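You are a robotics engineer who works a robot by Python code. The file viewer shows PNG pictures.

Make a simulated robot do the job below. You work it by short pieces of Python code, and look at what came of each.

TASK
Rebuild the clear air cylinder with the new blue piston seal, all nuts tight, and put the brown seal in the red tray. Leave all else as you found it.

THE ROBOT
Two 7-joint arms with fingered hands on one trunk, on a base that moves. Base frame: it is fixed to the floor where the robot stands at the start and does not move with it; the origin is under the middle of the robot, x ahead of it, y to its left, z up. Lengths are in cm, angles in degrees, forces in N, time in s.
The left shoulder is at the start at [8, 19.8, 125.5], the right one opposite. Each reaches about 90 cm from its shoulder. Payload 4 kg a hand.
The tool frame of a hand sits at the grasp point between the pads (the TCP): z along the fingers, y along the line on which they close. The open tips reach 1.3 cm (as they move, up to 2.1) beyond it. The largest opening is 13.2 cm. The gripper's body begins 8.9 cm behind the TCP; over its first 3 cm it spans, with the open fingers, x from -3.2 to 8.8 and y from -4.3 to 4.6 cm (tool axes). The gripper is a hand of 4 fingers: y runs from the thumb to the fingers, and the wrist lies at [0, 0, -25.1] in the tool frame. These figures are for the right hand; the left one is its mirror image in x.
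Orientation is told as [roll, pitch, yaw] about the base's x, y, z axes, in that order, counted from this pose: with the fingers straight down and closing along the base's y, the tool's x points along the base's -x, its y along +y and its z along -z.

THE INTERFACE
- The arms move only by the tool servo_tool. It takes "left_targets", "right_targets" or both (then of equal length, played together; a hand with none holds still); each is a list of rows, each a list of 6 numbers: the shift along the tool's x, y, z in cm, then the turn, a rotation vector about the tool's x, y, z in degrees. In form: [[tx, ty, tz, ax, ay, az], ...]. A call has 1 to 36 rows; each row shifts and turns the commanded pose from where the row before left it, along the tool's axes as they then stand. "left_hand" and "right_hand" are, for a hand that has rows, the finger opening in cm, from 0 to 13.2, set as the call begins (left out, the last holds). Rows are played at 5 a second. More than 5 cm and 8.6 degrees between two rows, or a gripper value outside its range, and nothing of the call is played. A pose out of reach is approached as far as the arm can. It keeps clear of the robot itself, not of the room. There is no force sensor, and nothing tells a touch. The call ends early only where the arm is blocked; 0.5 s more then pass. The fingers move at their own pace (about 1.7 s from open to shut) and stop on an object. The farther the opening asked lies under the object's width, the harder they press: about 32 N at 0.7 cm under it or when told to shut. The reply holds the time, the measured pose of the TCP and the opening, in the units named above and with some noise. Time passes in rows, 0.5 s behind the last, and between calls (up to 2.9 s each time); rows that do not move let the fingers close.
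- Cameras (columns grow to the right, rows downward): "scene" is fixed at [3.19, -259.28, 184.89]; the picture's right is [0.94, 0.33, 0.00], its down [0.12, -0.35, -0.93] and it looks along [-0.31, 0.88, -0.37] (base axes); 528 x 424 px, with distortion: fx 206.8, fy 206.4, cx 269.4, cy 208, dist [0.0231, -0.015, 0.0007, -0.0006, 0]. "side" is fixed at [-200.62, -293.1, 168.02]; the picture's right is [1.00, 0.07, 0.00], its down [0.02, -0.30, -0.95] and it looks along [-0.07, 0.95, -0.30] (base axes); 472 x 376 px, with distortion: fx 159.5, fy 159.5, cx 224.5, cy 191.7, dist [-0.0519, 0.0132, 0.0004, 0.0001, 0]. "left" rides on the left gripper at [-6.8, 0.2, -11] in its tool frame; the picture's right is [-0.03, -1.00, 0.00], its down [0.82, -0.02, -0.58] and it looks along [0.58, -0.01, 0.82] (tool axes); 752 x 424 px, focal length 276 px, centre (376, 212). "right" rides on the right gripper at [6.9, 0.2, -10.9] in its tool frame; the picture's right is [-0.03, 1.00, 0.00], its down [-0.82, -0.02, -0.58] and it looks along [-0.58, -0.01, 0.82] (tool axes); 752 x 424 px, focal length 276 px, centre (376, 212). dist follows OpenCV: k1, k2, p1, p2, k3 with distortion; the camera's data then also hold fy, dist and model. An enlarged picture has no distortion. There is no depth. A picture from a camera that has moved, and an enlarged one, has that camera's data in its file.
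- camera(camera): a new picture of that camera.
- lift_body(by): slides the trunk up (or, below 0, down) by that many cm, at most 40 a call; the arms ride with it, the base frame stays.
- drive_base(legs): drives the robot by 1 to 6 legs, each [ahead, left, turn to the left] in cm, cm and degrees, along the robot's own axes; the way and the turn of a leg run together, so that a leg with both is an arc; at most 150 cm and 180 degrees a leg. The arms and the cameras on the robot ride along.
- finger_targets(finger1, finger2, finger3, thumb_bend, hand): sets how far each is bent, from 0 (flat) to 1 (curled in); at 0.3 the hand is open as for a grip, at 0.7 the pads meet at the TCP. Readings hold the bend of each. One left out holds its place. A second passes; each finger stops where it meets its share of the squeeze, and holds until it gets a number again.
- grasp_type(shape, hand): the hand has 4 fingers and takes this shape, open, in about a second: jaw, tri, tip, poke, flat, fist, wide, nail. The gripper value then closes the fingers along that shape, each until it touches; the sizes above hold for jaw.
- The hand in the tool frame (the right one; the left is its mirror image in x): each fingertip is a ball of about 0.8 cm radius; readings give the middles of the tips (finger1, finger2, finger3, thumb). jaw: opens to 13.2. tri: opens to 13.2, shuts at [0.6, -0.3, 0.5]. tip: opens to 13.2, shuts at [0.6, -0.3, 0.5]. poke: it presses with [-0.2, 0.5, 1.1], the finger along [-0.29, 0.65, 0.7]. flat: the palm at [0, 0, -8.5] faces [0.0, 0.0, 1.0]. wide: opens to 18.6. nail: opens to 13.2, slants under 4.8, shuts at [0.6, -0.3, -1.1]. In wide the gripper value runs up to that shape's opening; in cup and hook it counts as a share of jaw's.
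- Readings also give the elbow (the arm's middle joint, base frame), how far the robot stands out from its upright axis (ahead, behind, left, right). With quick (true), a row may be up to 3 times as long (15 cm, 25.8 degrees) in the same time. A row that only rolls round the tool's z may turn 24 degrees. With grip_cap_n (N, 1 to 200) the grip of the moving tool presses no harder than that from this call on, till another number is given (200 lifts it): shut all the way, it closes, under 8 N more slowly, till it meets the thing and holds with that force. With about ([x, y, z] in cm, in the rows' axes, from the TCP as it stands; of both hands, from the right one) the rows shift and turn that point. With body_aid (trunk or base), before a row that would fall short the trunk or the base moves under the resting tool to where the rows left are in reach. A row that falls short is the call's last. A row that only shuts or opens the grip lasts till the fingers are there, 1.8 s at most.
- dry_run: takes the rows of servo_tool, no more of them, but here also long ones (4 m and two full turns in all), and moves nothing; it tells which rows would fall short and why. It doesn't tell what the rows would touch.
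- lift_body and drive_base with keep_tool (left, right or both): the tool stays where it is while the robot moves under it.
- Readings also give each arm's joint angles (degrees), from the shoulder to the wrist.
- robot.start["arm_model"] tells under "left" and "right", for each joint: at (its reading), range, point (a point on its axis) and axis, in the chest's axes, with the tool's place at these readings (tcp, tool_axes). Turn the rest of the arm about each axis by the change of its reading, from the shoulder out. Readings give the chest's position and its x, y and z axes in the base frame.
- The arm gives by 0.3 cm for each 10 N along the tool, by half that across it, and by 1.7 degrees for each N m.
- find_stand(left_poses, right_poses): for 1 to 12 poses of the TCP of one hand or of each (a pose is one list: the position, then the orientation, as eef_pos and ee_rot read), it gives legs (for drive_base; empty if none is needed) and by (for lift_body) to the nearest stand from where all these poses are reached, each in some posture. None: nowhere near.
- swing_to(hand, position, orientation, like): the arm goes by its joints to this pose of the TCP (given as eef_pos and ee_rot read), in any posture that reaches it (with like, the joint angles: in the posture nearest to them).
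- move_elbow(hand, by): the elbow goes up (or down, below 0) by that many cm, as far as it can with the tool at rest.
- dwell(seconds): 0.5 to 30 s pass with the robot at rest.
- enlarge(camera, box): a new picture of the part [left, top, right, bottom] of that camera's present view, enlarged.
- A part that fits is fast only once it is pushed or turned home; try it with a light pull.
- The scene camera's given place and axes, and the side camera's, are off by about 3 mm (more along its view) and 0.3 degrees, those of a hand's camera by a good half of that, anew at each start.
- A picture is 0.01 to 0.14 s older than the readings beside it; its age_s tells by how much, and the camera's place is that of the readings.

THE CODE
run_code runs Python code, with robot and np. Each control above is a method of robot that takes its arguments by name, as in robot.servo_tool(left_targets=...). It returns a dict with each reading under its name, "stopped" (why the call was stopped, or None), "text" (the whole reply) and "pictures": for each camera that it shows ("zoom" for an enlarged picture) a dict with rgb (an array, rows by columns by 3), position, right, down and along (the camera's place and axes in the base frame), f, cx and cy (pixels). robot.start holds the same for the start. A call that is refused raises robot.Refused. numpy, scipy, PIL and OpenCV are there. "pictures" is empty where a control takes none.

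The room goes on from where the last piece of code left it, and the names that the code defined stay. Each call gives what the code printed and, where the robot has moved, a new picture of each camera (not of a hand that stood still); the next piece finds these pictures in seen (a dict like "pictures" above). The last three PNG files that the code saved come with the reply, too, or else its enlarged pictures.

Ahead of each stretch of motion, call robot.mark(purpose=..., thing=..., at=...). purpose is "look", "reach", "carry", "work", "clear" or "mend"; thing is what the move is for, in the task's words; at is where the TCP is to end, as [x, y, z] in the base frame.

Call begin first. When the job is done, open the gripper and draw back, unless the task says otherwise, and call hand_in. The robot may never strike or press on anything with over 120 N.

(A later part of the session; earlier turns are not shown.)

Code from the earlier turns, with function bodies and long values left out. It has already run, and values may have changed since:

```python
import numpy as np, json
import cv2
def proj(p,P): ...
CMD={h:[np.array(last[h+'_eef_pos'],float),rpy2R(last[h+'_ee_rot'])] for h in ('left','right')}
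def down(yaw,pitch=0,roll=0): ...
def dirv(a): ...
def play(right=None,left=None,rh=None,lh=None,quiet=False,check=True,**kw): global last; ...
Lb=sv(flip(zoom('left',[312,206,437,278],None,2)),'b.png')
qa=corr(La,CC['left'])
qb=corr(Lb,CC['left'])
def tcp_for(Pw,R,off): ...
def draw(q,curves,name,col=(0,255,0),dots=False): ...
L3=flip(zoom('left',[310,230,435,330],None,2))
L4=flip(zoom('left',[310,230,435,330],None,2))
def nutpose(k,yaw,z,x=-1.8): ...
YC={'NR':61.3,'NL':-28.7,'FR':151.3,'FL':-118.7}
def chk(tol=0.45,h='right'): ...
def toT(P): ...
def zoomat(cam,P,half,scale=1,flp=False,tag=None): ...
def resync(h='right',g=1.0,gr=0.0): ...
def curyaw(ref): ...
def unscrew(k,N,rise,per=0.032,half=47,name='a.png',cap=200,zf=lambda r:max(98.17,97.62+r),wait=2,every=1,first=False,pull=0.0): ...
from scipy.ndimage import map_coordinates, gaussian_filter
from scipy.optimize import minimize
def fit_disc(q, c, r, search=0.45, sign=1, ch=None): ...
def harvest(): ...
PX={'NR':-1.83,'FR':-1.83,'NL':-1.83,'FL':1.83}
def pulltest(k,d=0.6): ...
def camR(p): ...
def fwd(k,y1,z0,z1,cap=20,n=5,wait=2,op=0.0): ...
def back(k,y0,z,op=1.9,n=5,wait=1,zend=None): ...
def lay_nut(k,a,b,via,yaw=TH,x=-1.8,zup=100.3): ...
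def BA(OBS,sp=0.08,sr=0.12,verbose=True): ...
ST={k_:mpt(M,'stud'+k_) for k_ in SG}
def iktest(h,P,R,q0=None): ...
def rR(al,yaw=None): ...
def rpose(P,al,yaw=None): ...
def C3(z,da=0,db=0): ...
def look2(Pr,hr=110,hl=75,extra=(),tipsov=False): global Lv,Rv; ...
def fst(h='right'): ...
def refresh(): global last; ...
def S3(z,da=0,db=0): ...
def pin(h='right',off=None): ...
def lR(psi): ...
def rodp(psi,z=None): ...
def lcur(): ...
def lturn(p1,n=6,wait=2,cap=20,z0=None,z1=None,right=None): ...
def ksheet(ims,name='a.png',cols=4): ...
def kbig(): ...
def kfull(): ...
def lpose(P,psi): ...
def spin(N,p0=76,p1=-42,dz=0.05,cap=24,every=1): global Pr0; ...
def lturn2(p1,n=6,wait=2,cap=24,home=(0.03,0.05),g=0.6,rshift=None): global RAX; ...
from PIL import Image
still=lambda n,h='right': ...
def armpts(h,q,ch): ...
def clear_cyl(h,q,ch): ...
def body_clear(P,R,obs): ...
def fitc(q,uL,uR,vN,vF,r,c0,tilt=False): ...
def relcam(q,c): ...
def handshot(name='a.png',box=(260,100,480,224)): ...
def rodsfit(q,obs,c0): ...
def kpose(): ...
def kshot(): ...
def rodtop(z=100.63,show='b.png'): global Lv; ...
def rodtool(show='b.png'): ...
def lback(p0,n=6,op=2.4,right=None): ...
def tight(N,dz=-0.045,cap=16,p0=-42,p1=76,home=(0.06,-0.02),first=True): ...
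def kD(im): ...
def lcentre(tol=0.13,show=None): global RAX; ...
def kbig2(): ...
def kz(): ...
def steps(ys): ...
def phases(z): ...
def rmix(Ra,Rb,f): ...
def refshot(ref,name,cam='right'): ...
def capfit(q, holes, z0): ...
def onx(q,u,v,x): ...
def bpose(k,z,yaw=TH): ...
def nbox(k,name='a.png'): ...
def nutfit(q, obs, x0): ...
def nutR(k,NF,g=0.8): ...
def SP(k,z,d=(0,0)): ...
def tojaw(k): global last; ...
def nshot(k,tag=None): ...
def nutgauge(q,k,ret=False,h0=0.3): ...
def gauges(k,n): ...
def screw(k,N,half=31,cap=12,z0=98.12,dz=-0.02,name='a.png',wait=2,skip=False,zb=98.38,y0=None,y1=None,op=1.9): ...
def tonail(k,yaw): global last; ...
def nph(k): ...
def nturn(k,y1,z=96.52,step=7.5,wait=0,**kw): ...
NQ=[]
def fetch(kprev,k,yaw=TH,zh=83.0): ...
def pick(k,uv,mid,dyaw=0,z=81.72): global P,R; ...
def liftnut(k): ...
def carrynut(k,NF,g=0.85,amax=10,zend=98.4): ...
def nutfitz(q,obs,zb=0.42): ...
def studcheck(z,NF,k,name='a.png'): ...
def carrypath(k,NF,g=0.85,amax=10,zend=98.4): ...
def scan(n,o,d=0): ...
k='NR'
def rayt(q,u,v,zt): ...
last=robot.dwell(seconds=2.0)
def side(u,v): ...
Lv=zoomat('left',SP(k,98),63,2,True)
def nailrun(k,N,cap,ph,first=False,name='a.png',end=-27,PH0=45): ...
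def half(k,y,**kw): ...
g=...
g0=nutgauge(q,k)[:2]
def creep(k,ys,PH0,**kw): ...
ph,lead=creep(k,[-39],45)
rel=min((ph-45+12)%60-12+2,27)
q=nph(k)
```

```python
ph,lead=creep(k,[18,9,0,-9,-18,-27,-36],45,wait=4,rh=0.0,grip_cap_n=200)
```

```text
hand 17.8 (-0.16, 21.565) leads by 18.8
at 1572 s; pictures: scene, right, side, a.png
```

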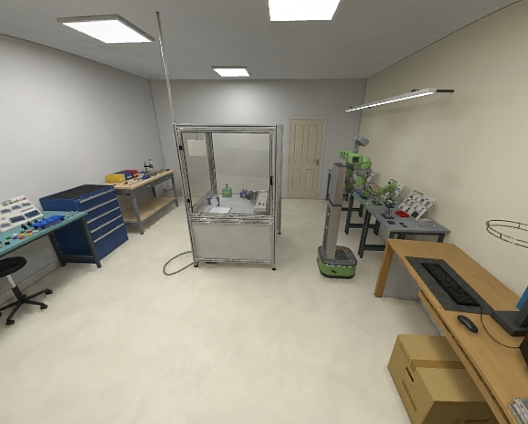

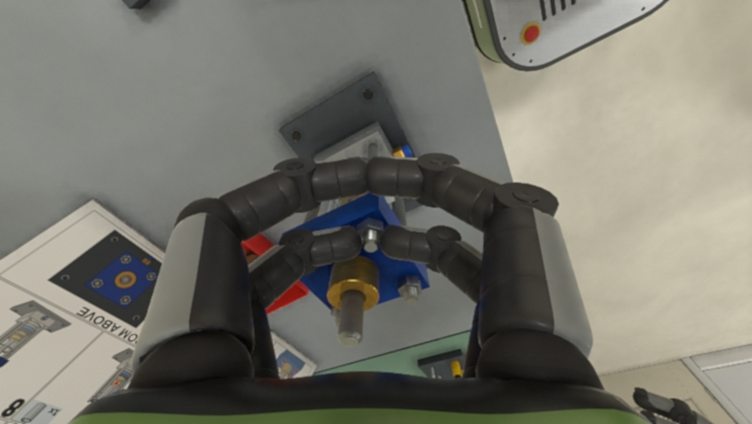

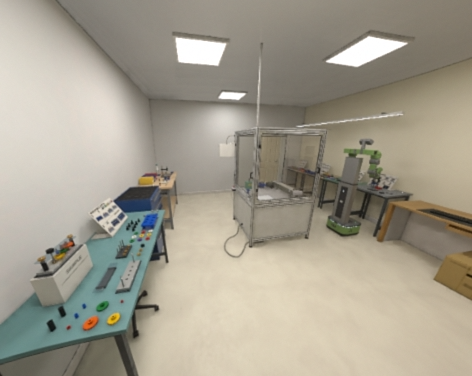

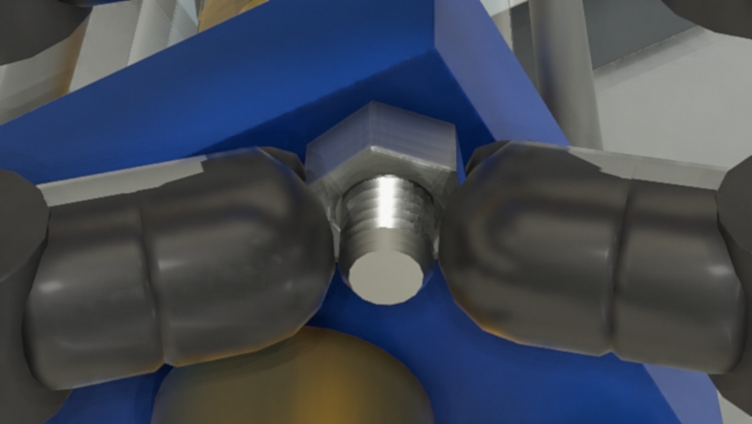

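```python
def phase2(q,k,h=0.065,show=None):
    im=cv2.GaussianBlur(q['rgb'].astype(np.float32),(0,0),1.1)
    gx=cv2.Sobel(im,cv2.CV_32F,1,0)/8; gy=cv2.Sobel(im,cv2.CV_32F,0,1)/8
    c0=ST[k][:2]; cd=np.degrees(np.arctan2(*(q['position'][:2]-c0)[::-1]))
    def curves(x):
        c=c0+x[:2]; zb=96.35+h; zt=zb+0.62; cs=[]
        an=[(x[2]+16.3+60*i-cd+180)%360-180 for i in range(6)]; an=sorted(an)
        V=lambda a,zz:np.r_[c+0.7506*np.array([np.cos(np.radians(a+cd)),np.sin(np.radians(a+cd))]),zz]
        for a in an:
            if abs(a)<62: cs.append(np.linspace(V(a,zb+.08),V(a,zt-.08),8))
            if abs(a+30)<66:
                for zz in (zb,zt): cs.append(np.linspace(V(a,zz),V(a+60,zz),14)[1:-1])
        t=np.linspace(0,2*np.pi,30); cs.append(np.c_[c[0]+.3*np.cos(t),c[1]+.3*np.sin(t),np.full(30,97.75+x[3])])
        return cs
    def score(x):
        s=0;n=0
        for cv in curves(x):
            uv=proj(q,cv); tg=np.gradient(uv,axis=0); nn=np.c_[-tg[:,1],tg[:,0]]; nn/=np.linalg.norm(nn,axis=1)[:,None]+1e-9
            u=np.clip(uv[:,0],0,750).astype(np.float32)[None]; v=np.clip(uv[:,1],0,422).astype(np.float32)[None]
            g=cv2.remap(gx,u,v,cv2.INTER_LINEAR)[0]*nn[:,:1]+cv2.remap(gy,u,v,cv2.INTER_LINEAR)[0]*nn[:,1:]
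            s+=np.sqrt(np.linalg.norm(g,axis=1)).sum(); n+=len(uv)
        return s/n
    t=np.linspace(0,2*np.pi,36,endpoint=False); best=[]
    for dx in np.arange(-.4,.41,.025):
        for dy in np.arange(-.4,.41,.025):
            uv=proj(q,np.c_[c0[0]+dx+.3*np.cos(t),c0[1]+dy+.3*np.sin(t),np.full(36,97.75)]); nn=uv-uv.mean(0); nn/=np.linalg.norm(nn,axis=1)[:,None]
            ui=np.clip(uv.round().astype(int),0,[751,423]); g=(gx[ui[:,1],ui[:,0]]*nn[:,:1]+gy[ui[:,1],ui[:,0]]*nn[:,1:]).mean(1)
            best.append((np.sqrt(np.abs(g)).mean(),dx,dy))
    best.sort(reverse=True); cand=[]
    for _,dx,dy in best[:5]:
        for p_ in np.arange(0,60,2.): cand.append((score(np.r_[dx,dy,p_,0]),dx,dy,p_))
    cand.sort(reverse=True); res=[]
    for _,dx,dy,p_ in cand[:3]:
        sc=np.array([.02,.02,1.5,.02]); x0=np.r_[dx,dy,p_,0]
        r=minimize(lambda y:-score(x0+y*sc),np.zeros(4),method='Nelder-Mead',options=dict(initial_simplex=np.vstack([np.zeros(4),np.eye(4)]),xatol=.05,fatol=1e-3)); res.append((r.fun,x0+r.x*sc))
    x=min(res,key=lambda a:a[0])[1]
    if show: draw(q,curves(x),show)
    return round(float(x[2]%60),1),round(float(h-x[3]),3)
for i in range(len(NQ)-8,len(NQ)): print(i,phase2(NQ[i],'NR',show='a.png'),nutgauge(NQ[i],'NR')[:2])
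```

```text
28 (30.1, 0.025) (0.077, 29.108)
29 (28.2, 0.044) (-0.202, 19.517)
30 (27.8, 0.037) (0.075, 27.734)
31 (27.6, 0.015) (0.074, 28.235)
32 (17.8, 0.006) (0.067, 17.192)
33 (12.6, 0.011) (0.066, 11.931)
34 (12.9, 0.011) (0.073, 13.857)
35 (12.1, 0.003) (-0.16, 21.565)
at 1572 s; pictures: a.png
```

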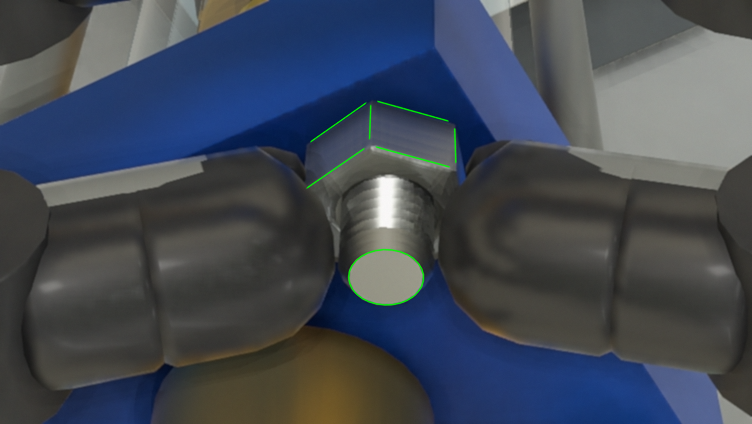

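```python
def creep(k,ys,PH0,lim=17,**kw):
    for i,y in enumerate(ys):
        y0=curyaw(YC[k]); n=max(1,int(np.ceil(abs(YC[k]+y-y0)/4.6)))
        a=dict(kw) if i==0 else {}; w=a.pop('wait',0)
        play(right=still(w)+[nutpose(k,yy,96.52,PX[k]) for yy in np.linspace(y0,YC[k]+y,n+1)[1:]],check=False,quiet=True,**a); chk(0.6)
        q=nph(k); g=phase2(q,k,show='a.png'); ym=(last['right_ee_rot'][2]-YC[k]+180)%360-180
        lead=(g[0]-(PH0+ym)+10)%60-10
        print('hand %.1f'%ym,g,'leads by %.1f'%lead)
        if lead>lim: break
    return g[0],lead
ph,lead=creep(k,[13,8,0,-9,-18,-27,-36],45)
```

```text
hand 13.2 (6.1, 0.068) leads by 7.9
hand 8.1 (0.9, 0.068) leads by 7.8
hand 0.1 (54.4, 0.019) leads by 9.3
hand -8.8 (44.3, 0.055) leads by 8.1
hand -17.4 (36.9, 0.053) leads by 9.3
hand -26.3 (29.4, 0.072) leads by 10.7
hand -35.4 (27.1, 0.069) leads by 17.5
at 1578 s; pictures: scene, right, side, a.png
```

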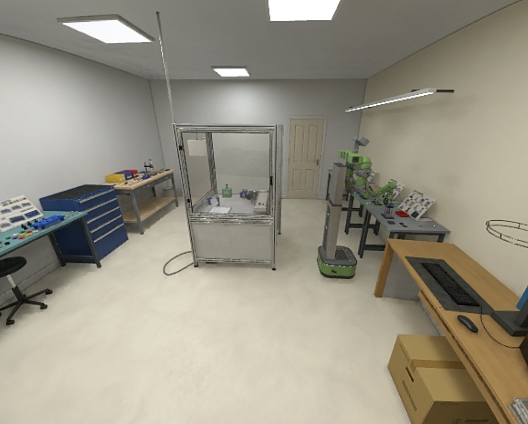

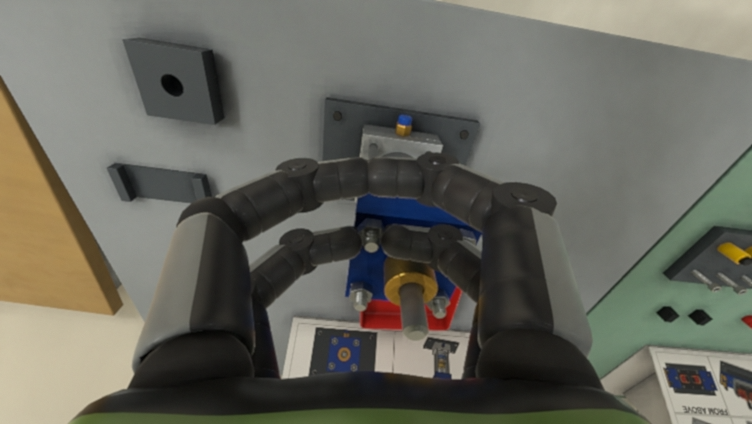

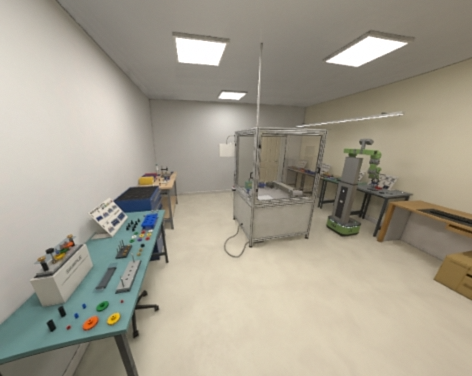

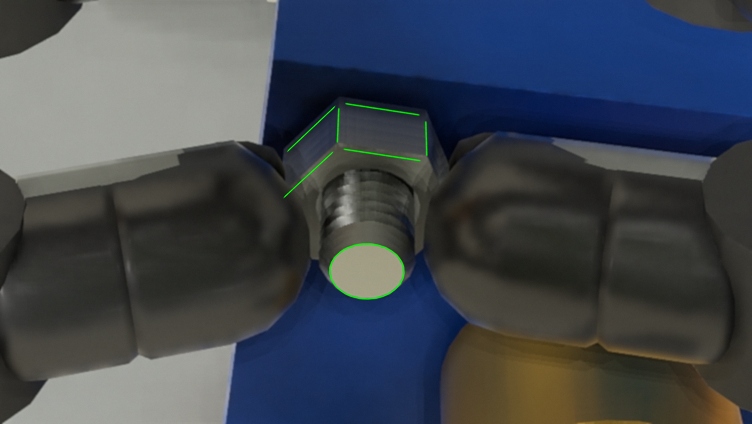

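```python
Lnow=zoomat('left',SP('FL',96.9)*0.5+SP('NR',96.9)*0.5,63,2,True)
def sidecrop(q,k,half=1.1,n=440):
    uv=proj(q,SP(k,97.05))[0]; s=q['f']/np.dot(SP(k,97.05)-q['position'],q['along'])
    M=np.array([[n/2/half/s,0,0],[0,n/2/half/s,0]]); M[:,2]=n/2-M[0,0]*uv
    return cv2.warpAffine(q['rgb'],M,(n,n),flags=cv2.INTER_CUBIC)
rows=[]
for nm,q in (('L3',L3),('L4',L4),('Lb',Lb),('qa',qa),('qb',qb),('now',Lnow)):
    print(nm,q.get('flipped'),q['position'].round(1))
    ims=[sidecrop(q,kk,n=300) for kk in ('FL','NL','NR')]
    rows.append(np.vstack(ims))
Image.fromarray(np.hstack(rows)).save('a.png')
```

```text
L3 True [ 42.4  33.7 102.1]
L4 True [ 42.4  33.7 102.1]
Lb True [ 42.3  33.7 102.1]
qa True [ 42.4  33.9 101.9]
qb True [ 42.4  33.9 101.9]
now True [ 35.4  38.5 102.8]
at 1578 s; pictures: a.png
```

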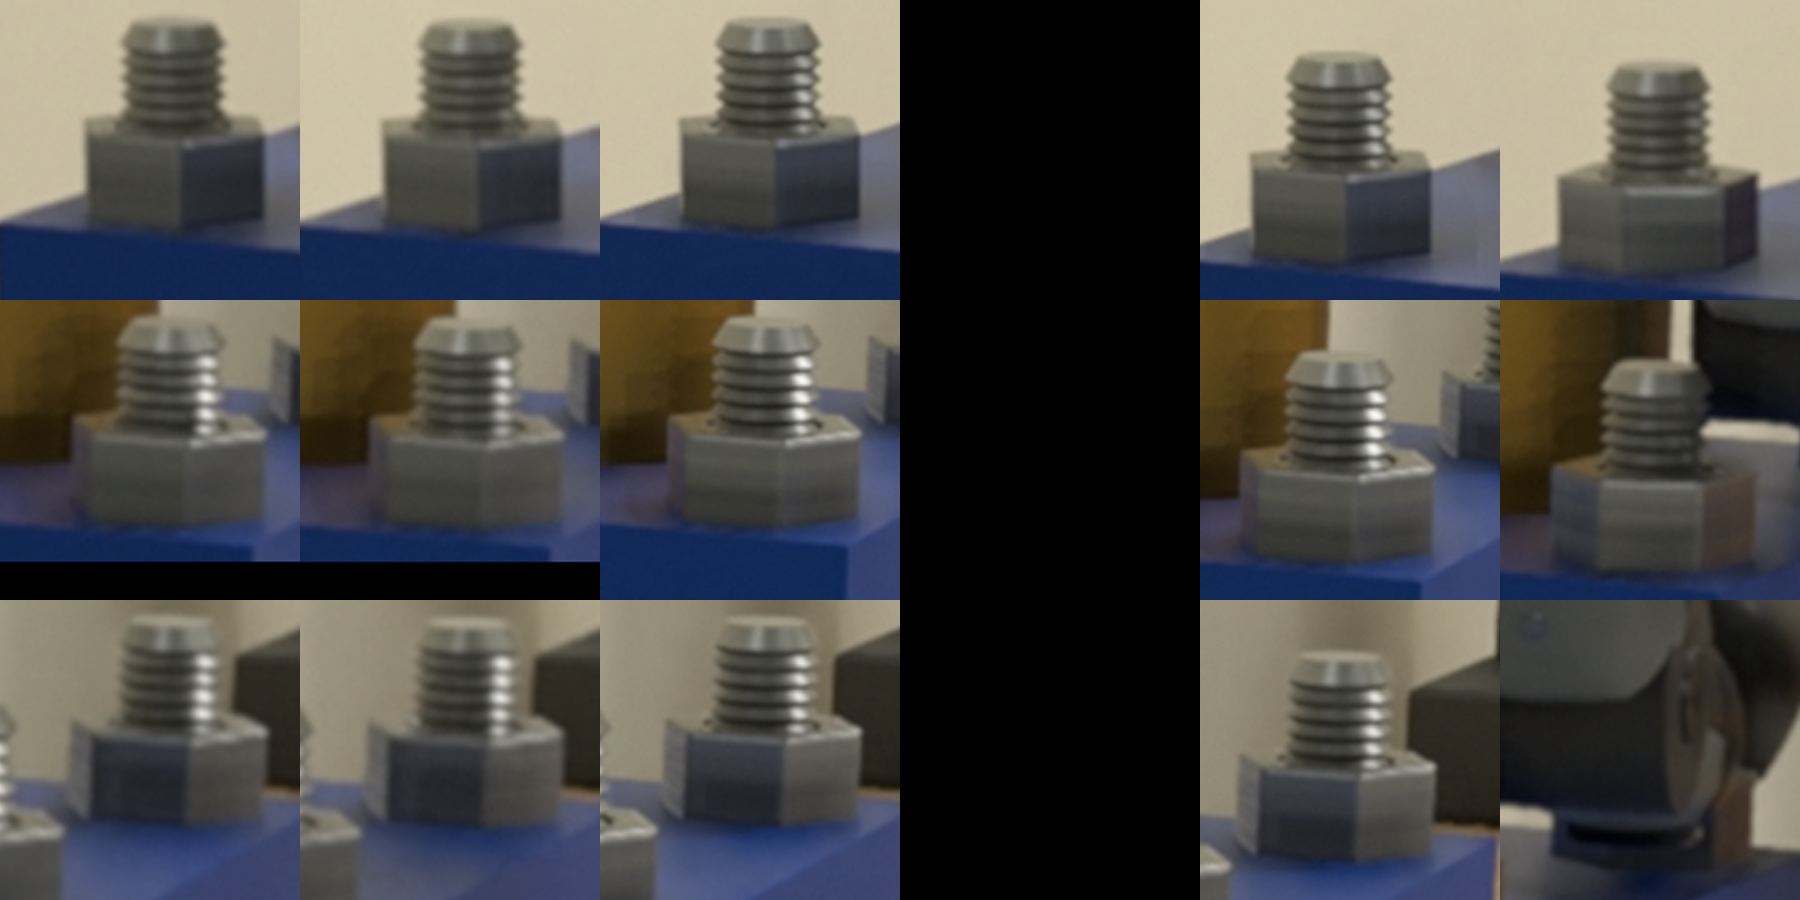

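```python
def samp(q,P):
    uv=proj(q,P).astype(np.float32); g=q['rgb'].astype(np.float32)
    return cv2.remap(g,uv[None,:,0],uv[None,:,1],cv2.INTER_CUBIC)[0]
def sideh(q,k,ph,show=None):
    c=ST[k][:2].copy(); cd=np.arctan2(*(q['position'][:2]-c)[::-1]); f=np.array([np.cos(cd),np.sin(cd)]); t=np.array([-f[1],f[0]])
    im=cv2.GaussianBlur(q['rgb'].astype(np.float32),(0,0),1.0); gx=cv2.Sobel(im,cv2.CV_32F,1,0)/8; gy=cv2.Sobel(im,cv2.CV_32F,0,1)/8
    def sc(cs):
        s=0;n=0
        for cv in cs:
            uv=proj(q,cv); tg=np.gradient(uv,axis=0); nn=np.c_[-tg[:,1],tg[:,0]]; nn/=np.linalg.norm(nn,axis=1)[:,None]+1e-9
            u=uv[None,:,0].astype(np.float32); v=uv[None,:,1].astype(np.float32)
            g=cv2.remap(gx,u,v,cv2.INTER_LINEAR)[0]*nn[:,:1]+cv2.remap(gy,u,v,cv2.INTER_LINEAR)[0]*nn[:,1:]
            s+=np.sqrt(np.linalg.norm(g,axis=1)).sum(); n+=len(uv)
        return s/n
    def nut(dl,dz,which=(0,.62)):
        cc=c+t*dl; cs=[]; V=lambda a,zz:np.r_[cc+0.7506*np.array([np.cos(a+cd),np.sin(a+cd)]),96.35+dz+zz]
        for i in range(6):
            a=(np.radians(ph+16.3+60*i)-cd+np.pi)%(2*np.pi)-np.pi
            if abs(a)<np.radians(115): cs.append(np.linspace(V(a,.1),V(a,.52),8))
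            if abs(a+np.pi/6)<np.radians(60):
                for zz in which: cs.append(np.linspace(V(a,zz),V(a+np.pi/3,zz),16)[2:-2])
        return cs
    b=max((sc(nut(dl,dz)),dl,dz) for dl in np.arange(-.3,.31,.03) for dz in np.arange(-.3,.31,.03))
    dl=max((sc(nut(d,b[2])),d) for d in b[1]+np.arange(-.03,.031,.005))[1]
    dzb=max((sc(nut(dl,d,(0,))[0:]),d) for d in b[2]+np.arange(-.05,.051,.003))[1]
    dzt=max((sc(nut(dl,d,(.62,))),d) for d in b[2]+np.arange(-.05,.051,.003))[1]
    # ridge phase on the stud's front, and the stud's top edge
    zs=np.arange(97.1,97.6,0.005)+b[2]; pr=0
    for an in np.radians(np.arange(-30,31,5)):
        p2=c+t*dl+0.38*(f*np.cos(an)+t*np.sin(an)); pr=pr+samp(q,np.c_[np.tile(p2,(len(zs),1)),zs]).mean(1)
    pr=pr-np.polyval(np.polyfit(zs-97,pr,1),zs-97); zr=np.angle((pr*np.exp(2j*np.pi*(zs-97.3-b[2])/0.125)).sum())/(2*np.pi)*0.125+97.3+b[2]
    zs=np.arange(97.6,97.95,0.003)+b[2]; pr=0
    for an in np.radians(np.arange(-25,26,5)):
        p2=c+t*dl-0.3*(f*np.cos(an)+t*np.sin(an)); pr=pr+samp(q,np.c_[np.tile(p2,(len(zs),1)),zs])
    gr=np.linalg.norm(np.gradient(pr,axis=0),axis=1); zt=zs[np.argmax(gaussian_filter(gr,3))]
    return dict(ridge_minus_bottom=round(zr-96.35-dzb,3),ridge_minus_top=round(zr-96.97-dzt,3),tip_minus_bottom=round(zt-96.35-dzb,3))
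Lall={'Lb':Lb,'qb':qb,'L3':L3}
for nm,q in Lall.items():
    for kk in ('FL','NL','NR'): print(nm,kk,sideh(q,kk,0))
for nm,q in (('now',Lnow),('Lv',Lv)):
    for kk,p_ in (('FL',30),('NL',15)): print(nm,kk,sideh(q,kk,p_))
```

```text
Lb FL {'ridge_minus_bottom': np.float64(1.011), 'ridge_minus_top': np.float64(0.373), 'tip_minus_bottom': np.float64(1.387)}
Lb NL {'ridge_minus_bottom': np.float64(0.884), 'ridge_minus_top': np.float64(0.291), 'tip_minus_bottom': np.float64(1.3)}
Lb NR {'ridge_minus_bottom': np.float64(0.888), 'ridge_minus_top': np.float64(0.292), 'tip_minus_bottom': np.float64(1.39)}
qb FL {'ridge_minus_bottom': np.float64(0.892), 'ridge_minus_top': np.float64(0.299), 'tip_minus_bottom': np.float64(1.393)}
qb NL {'ridge_minus_bottom': np.float64(0.893), 'ridge_minus_top': np.float64(0.294), 'tip_minus_bottom': np.float64(1.312)}
qb NR {'ridge_minus_bottom': np.float64(0.894), 'ridge_minus_top': np.float64(0.295), 'tip_minus_bottom': np.float64(1.399)}
L3 FL {'ridge_minus_bottom': np.float64(1.017), 'ridge_minus_top': np.float64(0.364), 'tip_minus_bottom': np.float64(1.318)}
L3 NL {'ridge_minus_bottom': np.float64(0.887), 'ridge_minus_top': np.float64(0.3), 'tip_minus_bottom': np.float64(1.303)}
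L3 NR {'ridge_minus_bottom': np.float64(0.886), 'ridge_minus_top': np.float64(0.296), 'tip_minus_bottom': np.float64(1.39)}
now FL {'ridge_minus_bottom': np.float64(0.914), 'ridge_minus_top': np.float64(0.282), 'tip_minus_bottom': np.float64(1.336)}
now NL {'ridge_minus_bottom': np.float64(1.013), 'ridge_minus_top': np.float64(0.366), 'tip_minus_bottom': np.float64(1.405)}
Lv FL {'ridge_minus_bottom': np.float64(1.012), 'ridge_minus_top': np.float64(0.38), 'tip_minus_bottom': np.float64(1.387)}
Lv NL {'ridge_minus_bottom': np.float64(1.005), 'ridge_minus_top': np.float64(0.355), 'tip_minus_bottom': np.float64(1.309)}
at 1578 s; pictures: none, as the robot has not moved
```

```python
nturn(k,YC[k]-26,z=96.58,step=9,wait=1,rh=1.75)
nturn(k,YC[k]-15,z=96.55,step=6); resync(g=0.45)
print(phase2(nph(k),k))
ph,lead=creep(k,[-24,-29,-34,-39],45,lim=15,wait=4,rh=0.0,grip_cap_n=200)
```

```text
yaw [-0.1, 0.2, 35.2] err [-0.02 -0.15  0.07] tips [-1.83  1.64 -1.08] [-1.74 -1.66 -1.07]
yaw [-0.1, 0.2, 46.2] err [ 0.1  -0.1   0.08] tips [-1.83  1.64 -1.08] [-1.74 -1.66 -1.07]
(28.0, 0.082)
hand -23.9 (28.4, 0.076) leads by 7.3
hand -29.0 (28.1, 0.005) leads by 12.1
hand -33.6 (27.7, 0.007) leads by 16.3
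at 1585 s; pictures: scene, side, a.png
```

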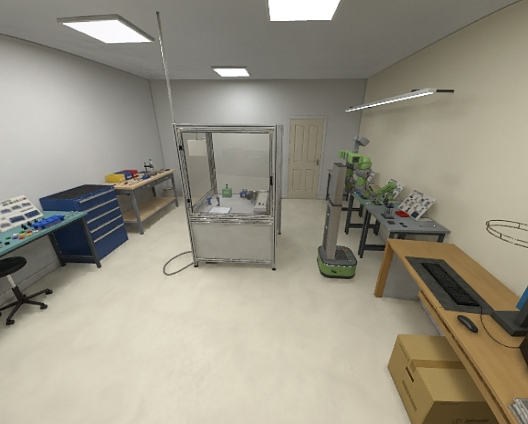

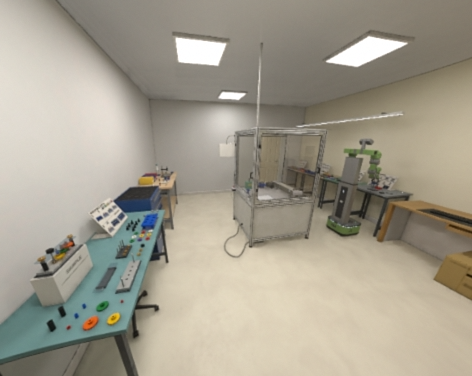

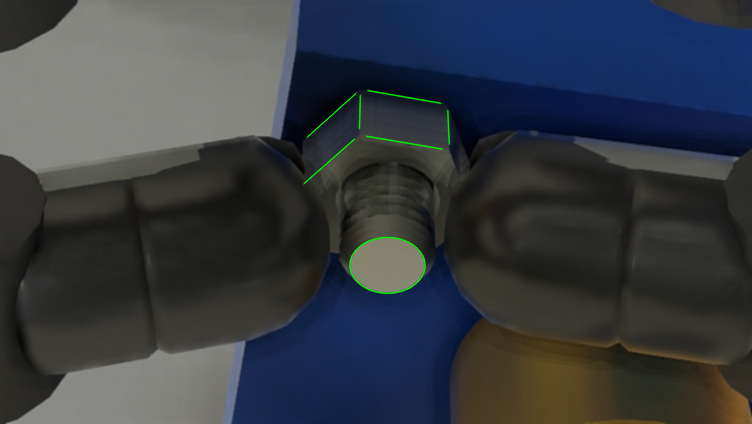

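```python
def around(k0,k1,y1,op=2.0,zt=98.8):
    C=np.mean([ST[s][:2] for s in ST],0); y0=curyaw(YC[k0])
    a0=np.degrees(np.arctan2(*(ST[k0][:2]-C)[::-1])); a1=np.degrees(np.arctan2(*(ST[k1][:2]-C)[::-1])); da=(a1-a0+180)%360-180
    r=np.linalg.norm(ST[k0][:2]-C); ye=YC[k1]+y1
    ps=[tuple(CMD['right'])]
    ya=YC[k0]+np.clip(y0-YC[k0],-26,26)
    ps+=[nutpose(k0,ya,96.9,PX[k0]),nutpose(k0,ya+(ye-ya)*0.03,97.9,PX[k0])]
    for f,zz in ((.08,zt-.1),(.22,zt),(.38,zt),(.54,zt),(.7,zt),(.85,zt),(.95,zt-.1)):
        R=down(ya+(ye-ya)*(0.05+0.95*f)); ps.append((tcp_for(np.r_[C+r*dirv(a0+da*f)[:2],zz],R,[PX[k0],0,0]),R))
    ps+=[nutpose(k1,ye,zz,PX[k1]) for zz in (97.9,97.1,96.7,96.55)]
    robot.mark(purpose='reach',thing='nut',at=[round(float(v),2) for v in ps[-1][0]])
    play(right=ps,rh=op,quick=True,quiet=True); fst()
around('NR','FR',-16,op=1.8); k='FR'
q=nph(k); print(phase2(q,k,show='b.png'))
Lnow=zoomat('left',SP('FL',96.9)*0.5+SP('NR',96.9)*0.5,63,2,True); draw(Lnow,[],'a.png')
for kk,p_ in (('FL',30),('NL',15),('NR',28)): print(kk,sideh(Lnow,kk,p_))
```

```text
open 1.78 bend [0.7, 0.7, 0.7, 0.55] tips [[1.83, 1.61, -1.05], [-1.76, 1.66, -1.17], [-1.73, -1.67, -1.1], [1.82, -1.73, -0.95]]
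right t 1588.6 pos [66.77  4.91 96.55] rot [0.2, 0.2, 135.4] open 1.78 err [ 0.02 -0.01  0.  ] [-0.28 -0.    0.1 ] q [-19.0, 16.5, 43.0, 42.8, 134.0, 128.3, -56.3]
(57.4, 0.025)
FL {'ridge_minus_bottom': np.float64(1.011), 'ridge_minus_top': np.float64(0.376), 'tip_minus_bottom': np.float64(1.399)}
NL {'ridge_minus_bottom': np.float64(1.016), 'ridge_minus_top': np.float64(0.357), 'tip_minus_bottom': np.float64(1.408)}
NR {'ridge_minus_bottom': np.float64(1.019), 'ridge_minus_top': np.float64(0.354), 'tip_minus_bottom': np.float64(1.342)}
at 1589 s; pictures: scene, right, side, b.png, a.png
```

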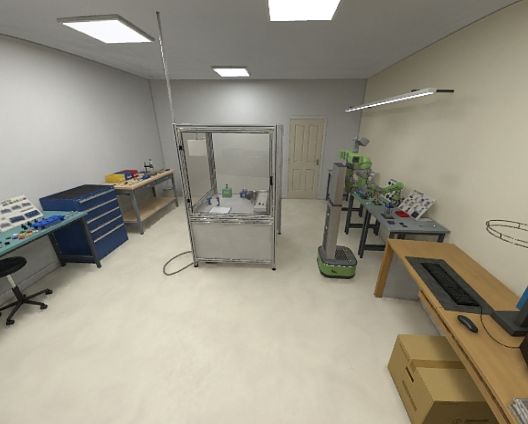

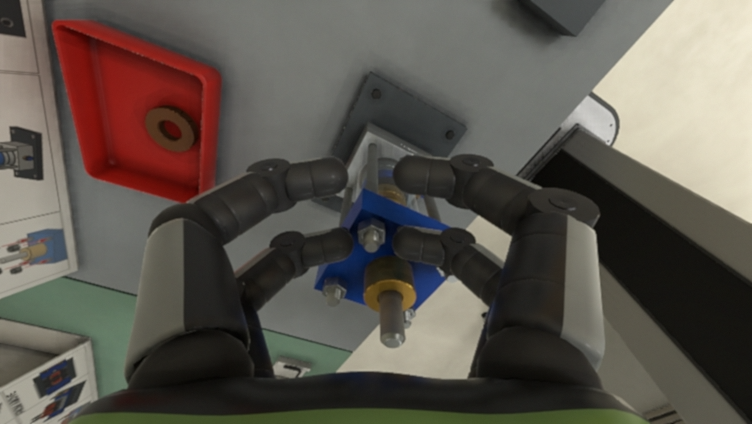

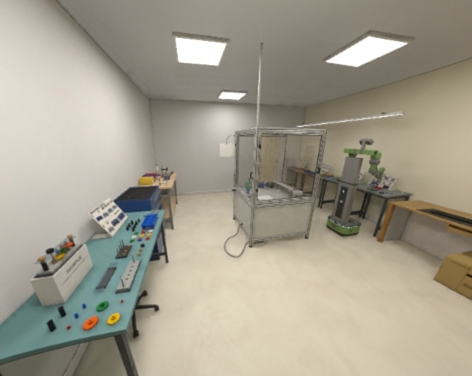

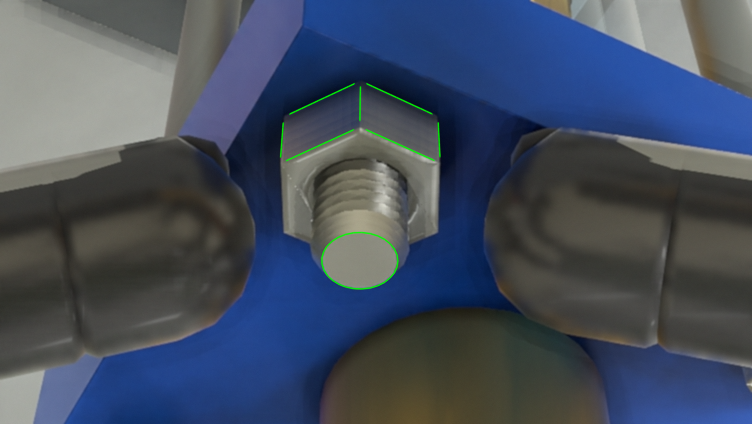

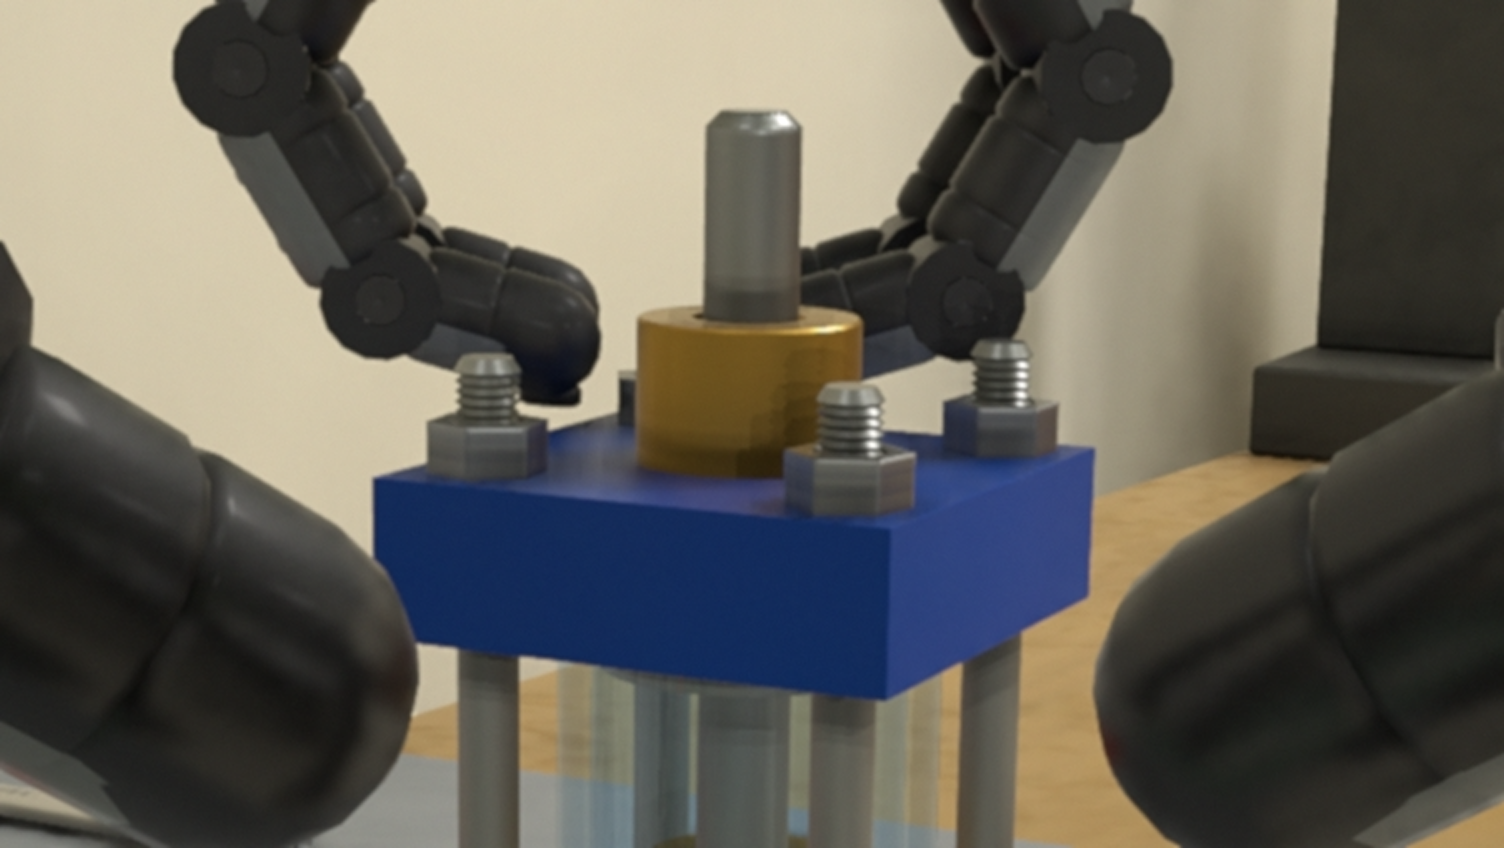

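```python
robot.mark(purpose='work',thing='nut',at=[round(float(v),2) for v in nutpose(k,YC[k]-38,96.52,PX[k])[0]])
ph,lead=creep(k,[-25,-30,-35,-39],15,lim=15,wait=4,rh=0.0,grip_cap_n=200)
```

```text
hand -24.8 (54.7, 0.063) leads by 4.5
hand -29.9 (49.4, 0.049) leads by 4.3
hand -34.7 (44.7, 0.048) leads by 4.4
hand -38.6 (40.4, 0.055) leads by 4.0
at 1593 s; pictures: scene, right, side, a.png
```

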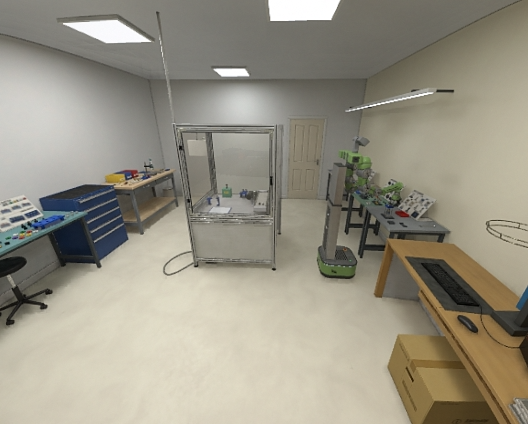

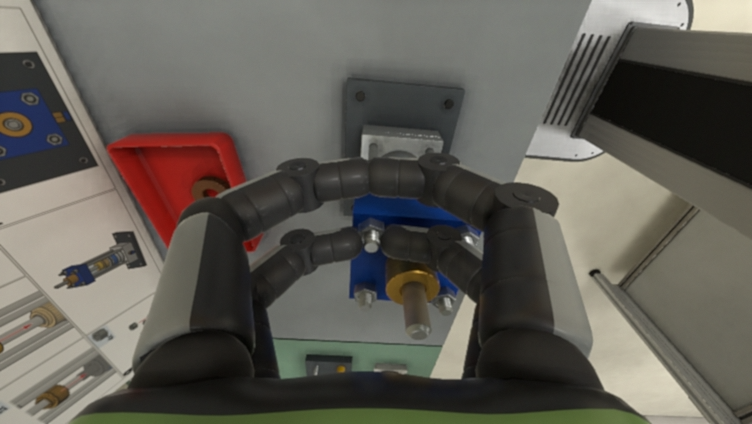

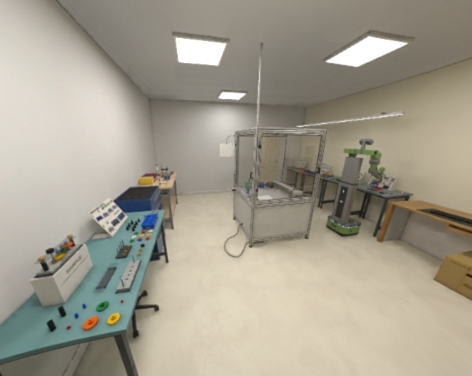

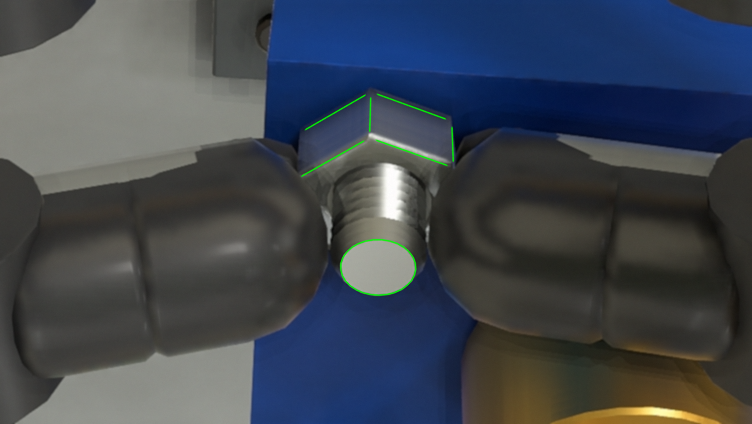

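```python
def regrip(k,ph,PH0):
    y=curyaw(YC[k])-YC[k]
    rel=min((ph-PH0+24)%60-24+2,27)
    if y<-27: nturn(k,YC[k]-27,z=96.6,step=9,wait=1,rh=1.7); nturn(k,YC[k]+rel,z=96.56,step=15,rh=2.0)
    else: nturn(k,YC[k]+rel,z=96.56,step=15,wait=1,rh=2.0)
    resync(g=0.45); g=phase2(nph(k),k); print('start',rel,g); return rel
rel=regrip(k,ph,15)
ph,lead=creep(k,[y for y in np.arange(rel-11,-40,-9.0)],15,lim=15,wait=4,rh=0.0,grip_cap_n=200)
```

```text
yaw [0.0, 0.3, 124.3] err [-0.04  0.02  0.07] tips [-1.86  1.69 -1.04] [-1.77 -1.7  -1.06]
yaw [-0.1, 0.1, 178.5] err [-0.06 -0.03  0.04] tips [-1.79  1.8  -0.92] [-1.74 -1.83 -1.16]
start 27 (41.5, -0.016)
hand 16.3 (32.6, 0.022) leads by 1.3
hand 7.5 (36.3, 0.053) leads by 13.8
hand -1.8 (32.5, 0.056) leads by 19.3
at 1601 s; pictures: scene, right, side, a.png
```

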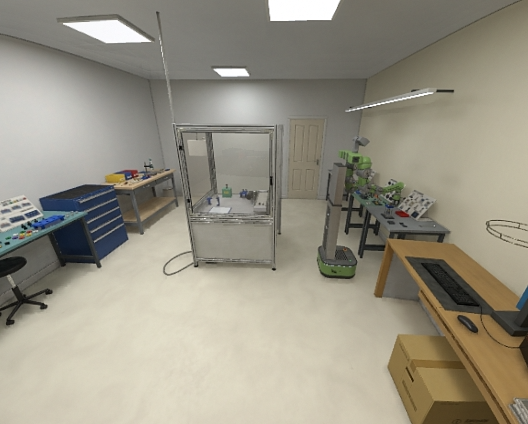

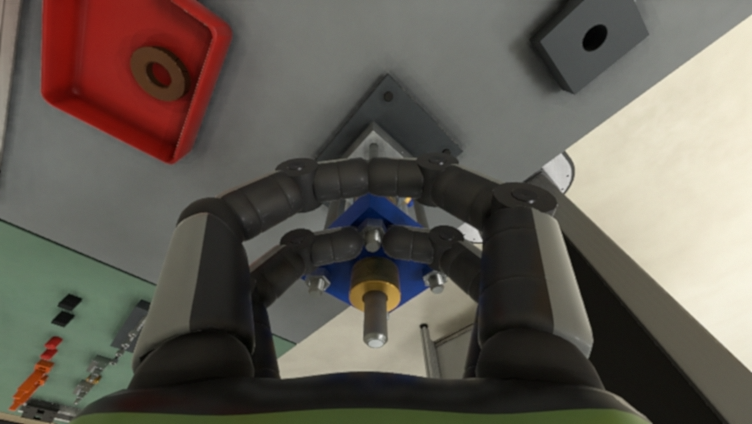

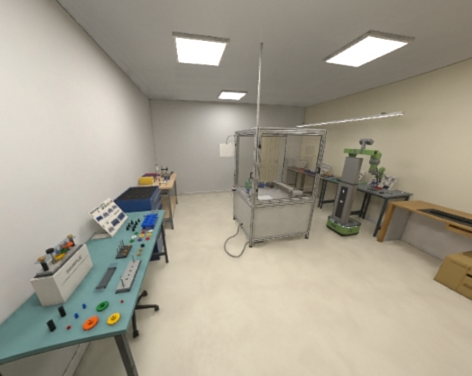

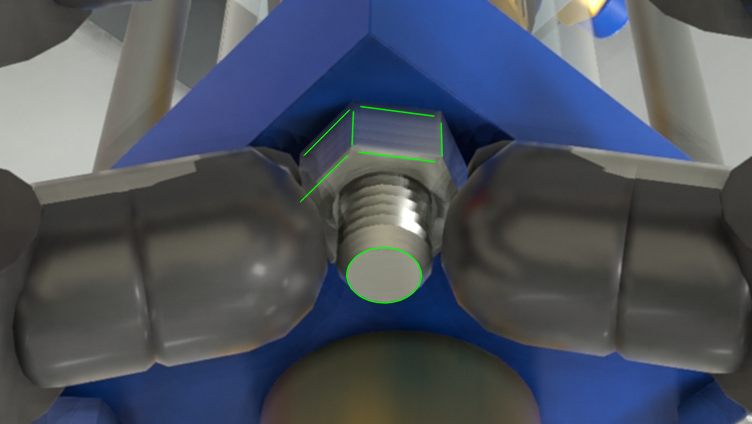

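```python
for i in (-4,-3,-2): print(nutgauge(NQ[i],k)[:2],end=' ')
rel=regrip(k,33.5,15)
ph,lead=creep(k,[y for y in np.arange(rel-9,-40,-5.0)],15,lim=15,wait=4,rh=0.0,grip_cap_n=200)
```

```text
(0.045, 41.009) (-0.157, 35.81) (0.05, 36.635) yaw [0.3, 0.0, 172.0] err [0.09 0.13 0.18] tips [-1.73  1.76 -1.13] [-1.8  -1.81 -1.05]
start 20.5 (33.3, 0.001)
hand 11.7 (33.1, 0.056) leads by 6.4
hand 6.9 (32.7, 0.07) leads by 10.8
hand 1.8 (32.2, 0.046) leads by 15.4
at 1607 s; pictures: scene, right, side, a.png
```

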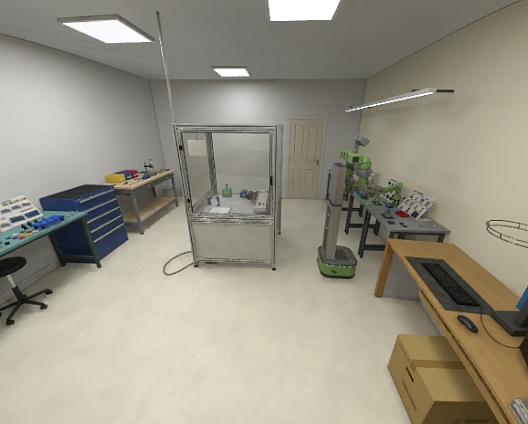

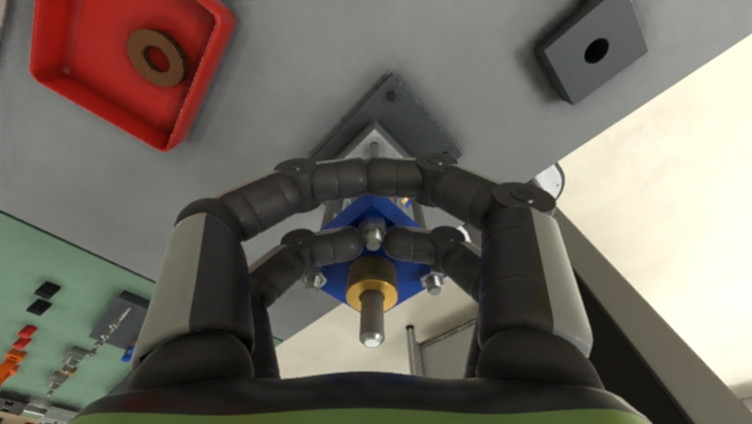

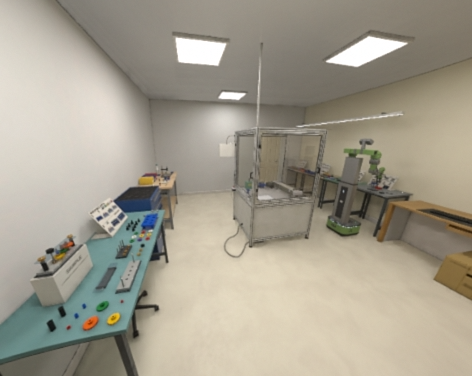

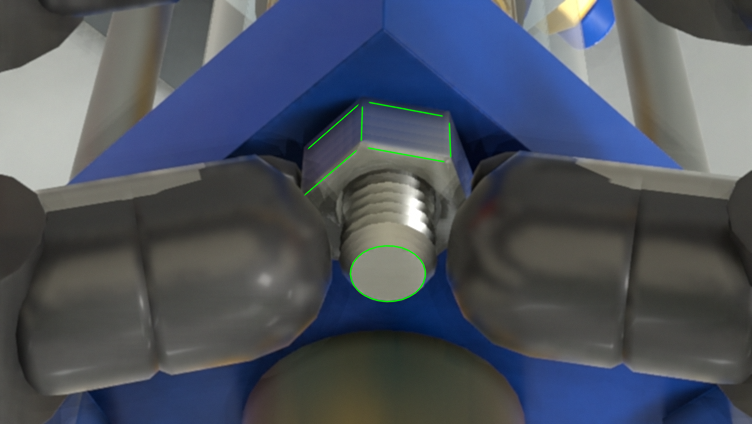

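```python
PX['FL']=-1.83; YC['FL']=241.3
around('FR','FL',-13,op=1.8); k='FL'
q=nph(k); print(phase2(q,k,show='a.png'))
```

```text
open 1.71 bend [0.71, 0.7, 0.7, 0.55] tips [[1.74, 1.63, -1.07], [-1.8, 1.66, -1.17], [-1.79, -1.74, -1.04], [1.77, -1.69, -1.07]]
right t 1610.9 pos [65.37 12.16 96.45] rot [0.1, -0.2, -132.1] open 1.71 err [ 0.04 -0.05 -0.1 ] [-0.22  0.06 -0.4 ] q [-26.1, 26.1, 43.9, 24.5, 141.1, 116.2, -134.5]
(38.4, 0.095)
at 1611 s; pictures: scene, right, side, a.png
```

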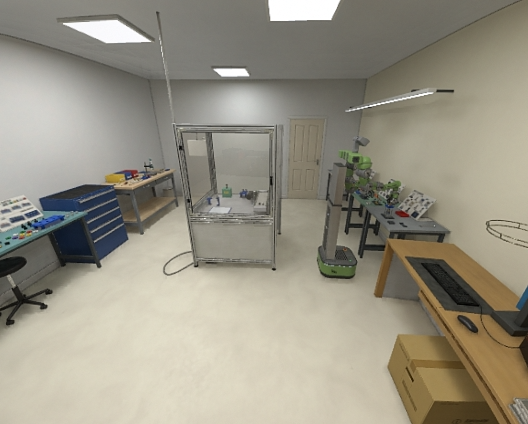

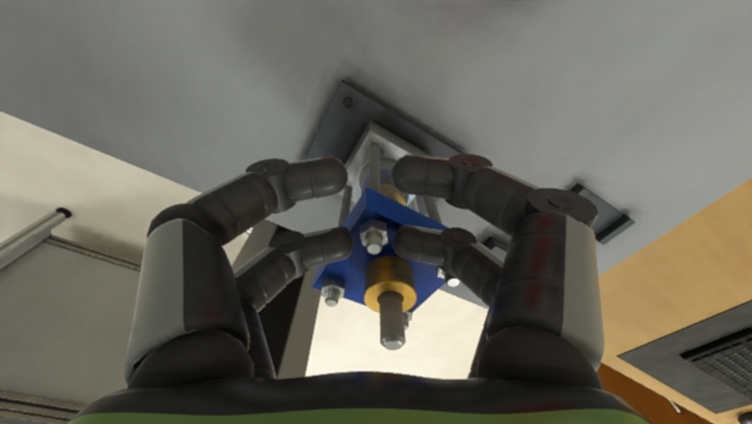

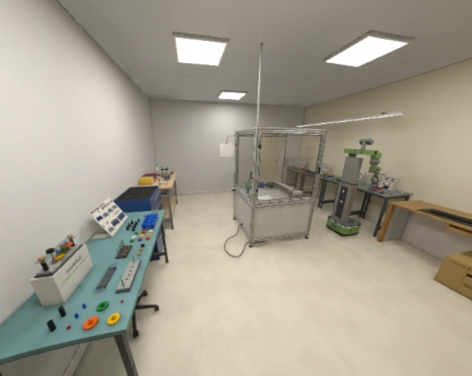

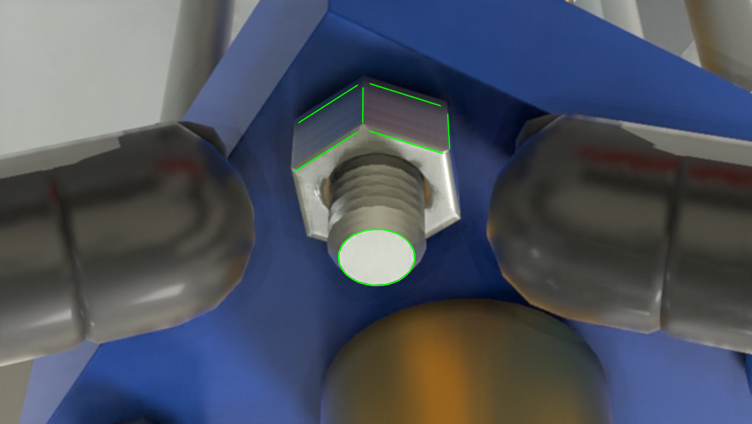

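```python
robot.mark(purpose='work',thing='nut',at=[round(float(v),2) for v in nutpose(k,YC[k]-38,96.52,PX[k])[0]])
nturn(k,YC[k]-5,z=96.55,step=8.5); resync(g=0.45)
ph,lead=creep(k,[-14,-20,-26,-32,-39],45,lim=15,wait=4,rh=0.0,grip_cap_n=200)
```

```text
yaw [0.1, 0.1, -123.4] err [-0.02  0.02 -0.06] tips [-1.8   1.66 -1.17] [-1.79 -1.74 -1.04]
hand -13.9 (38.2, 0.001) leads by 7.1
hand -19.7 (38.5, 0.065) leads by 13.2
hand -26.0 (38.4, 0.067) leads by 19.4
at 1616 s; pictures: scene, right, side, a.png
```

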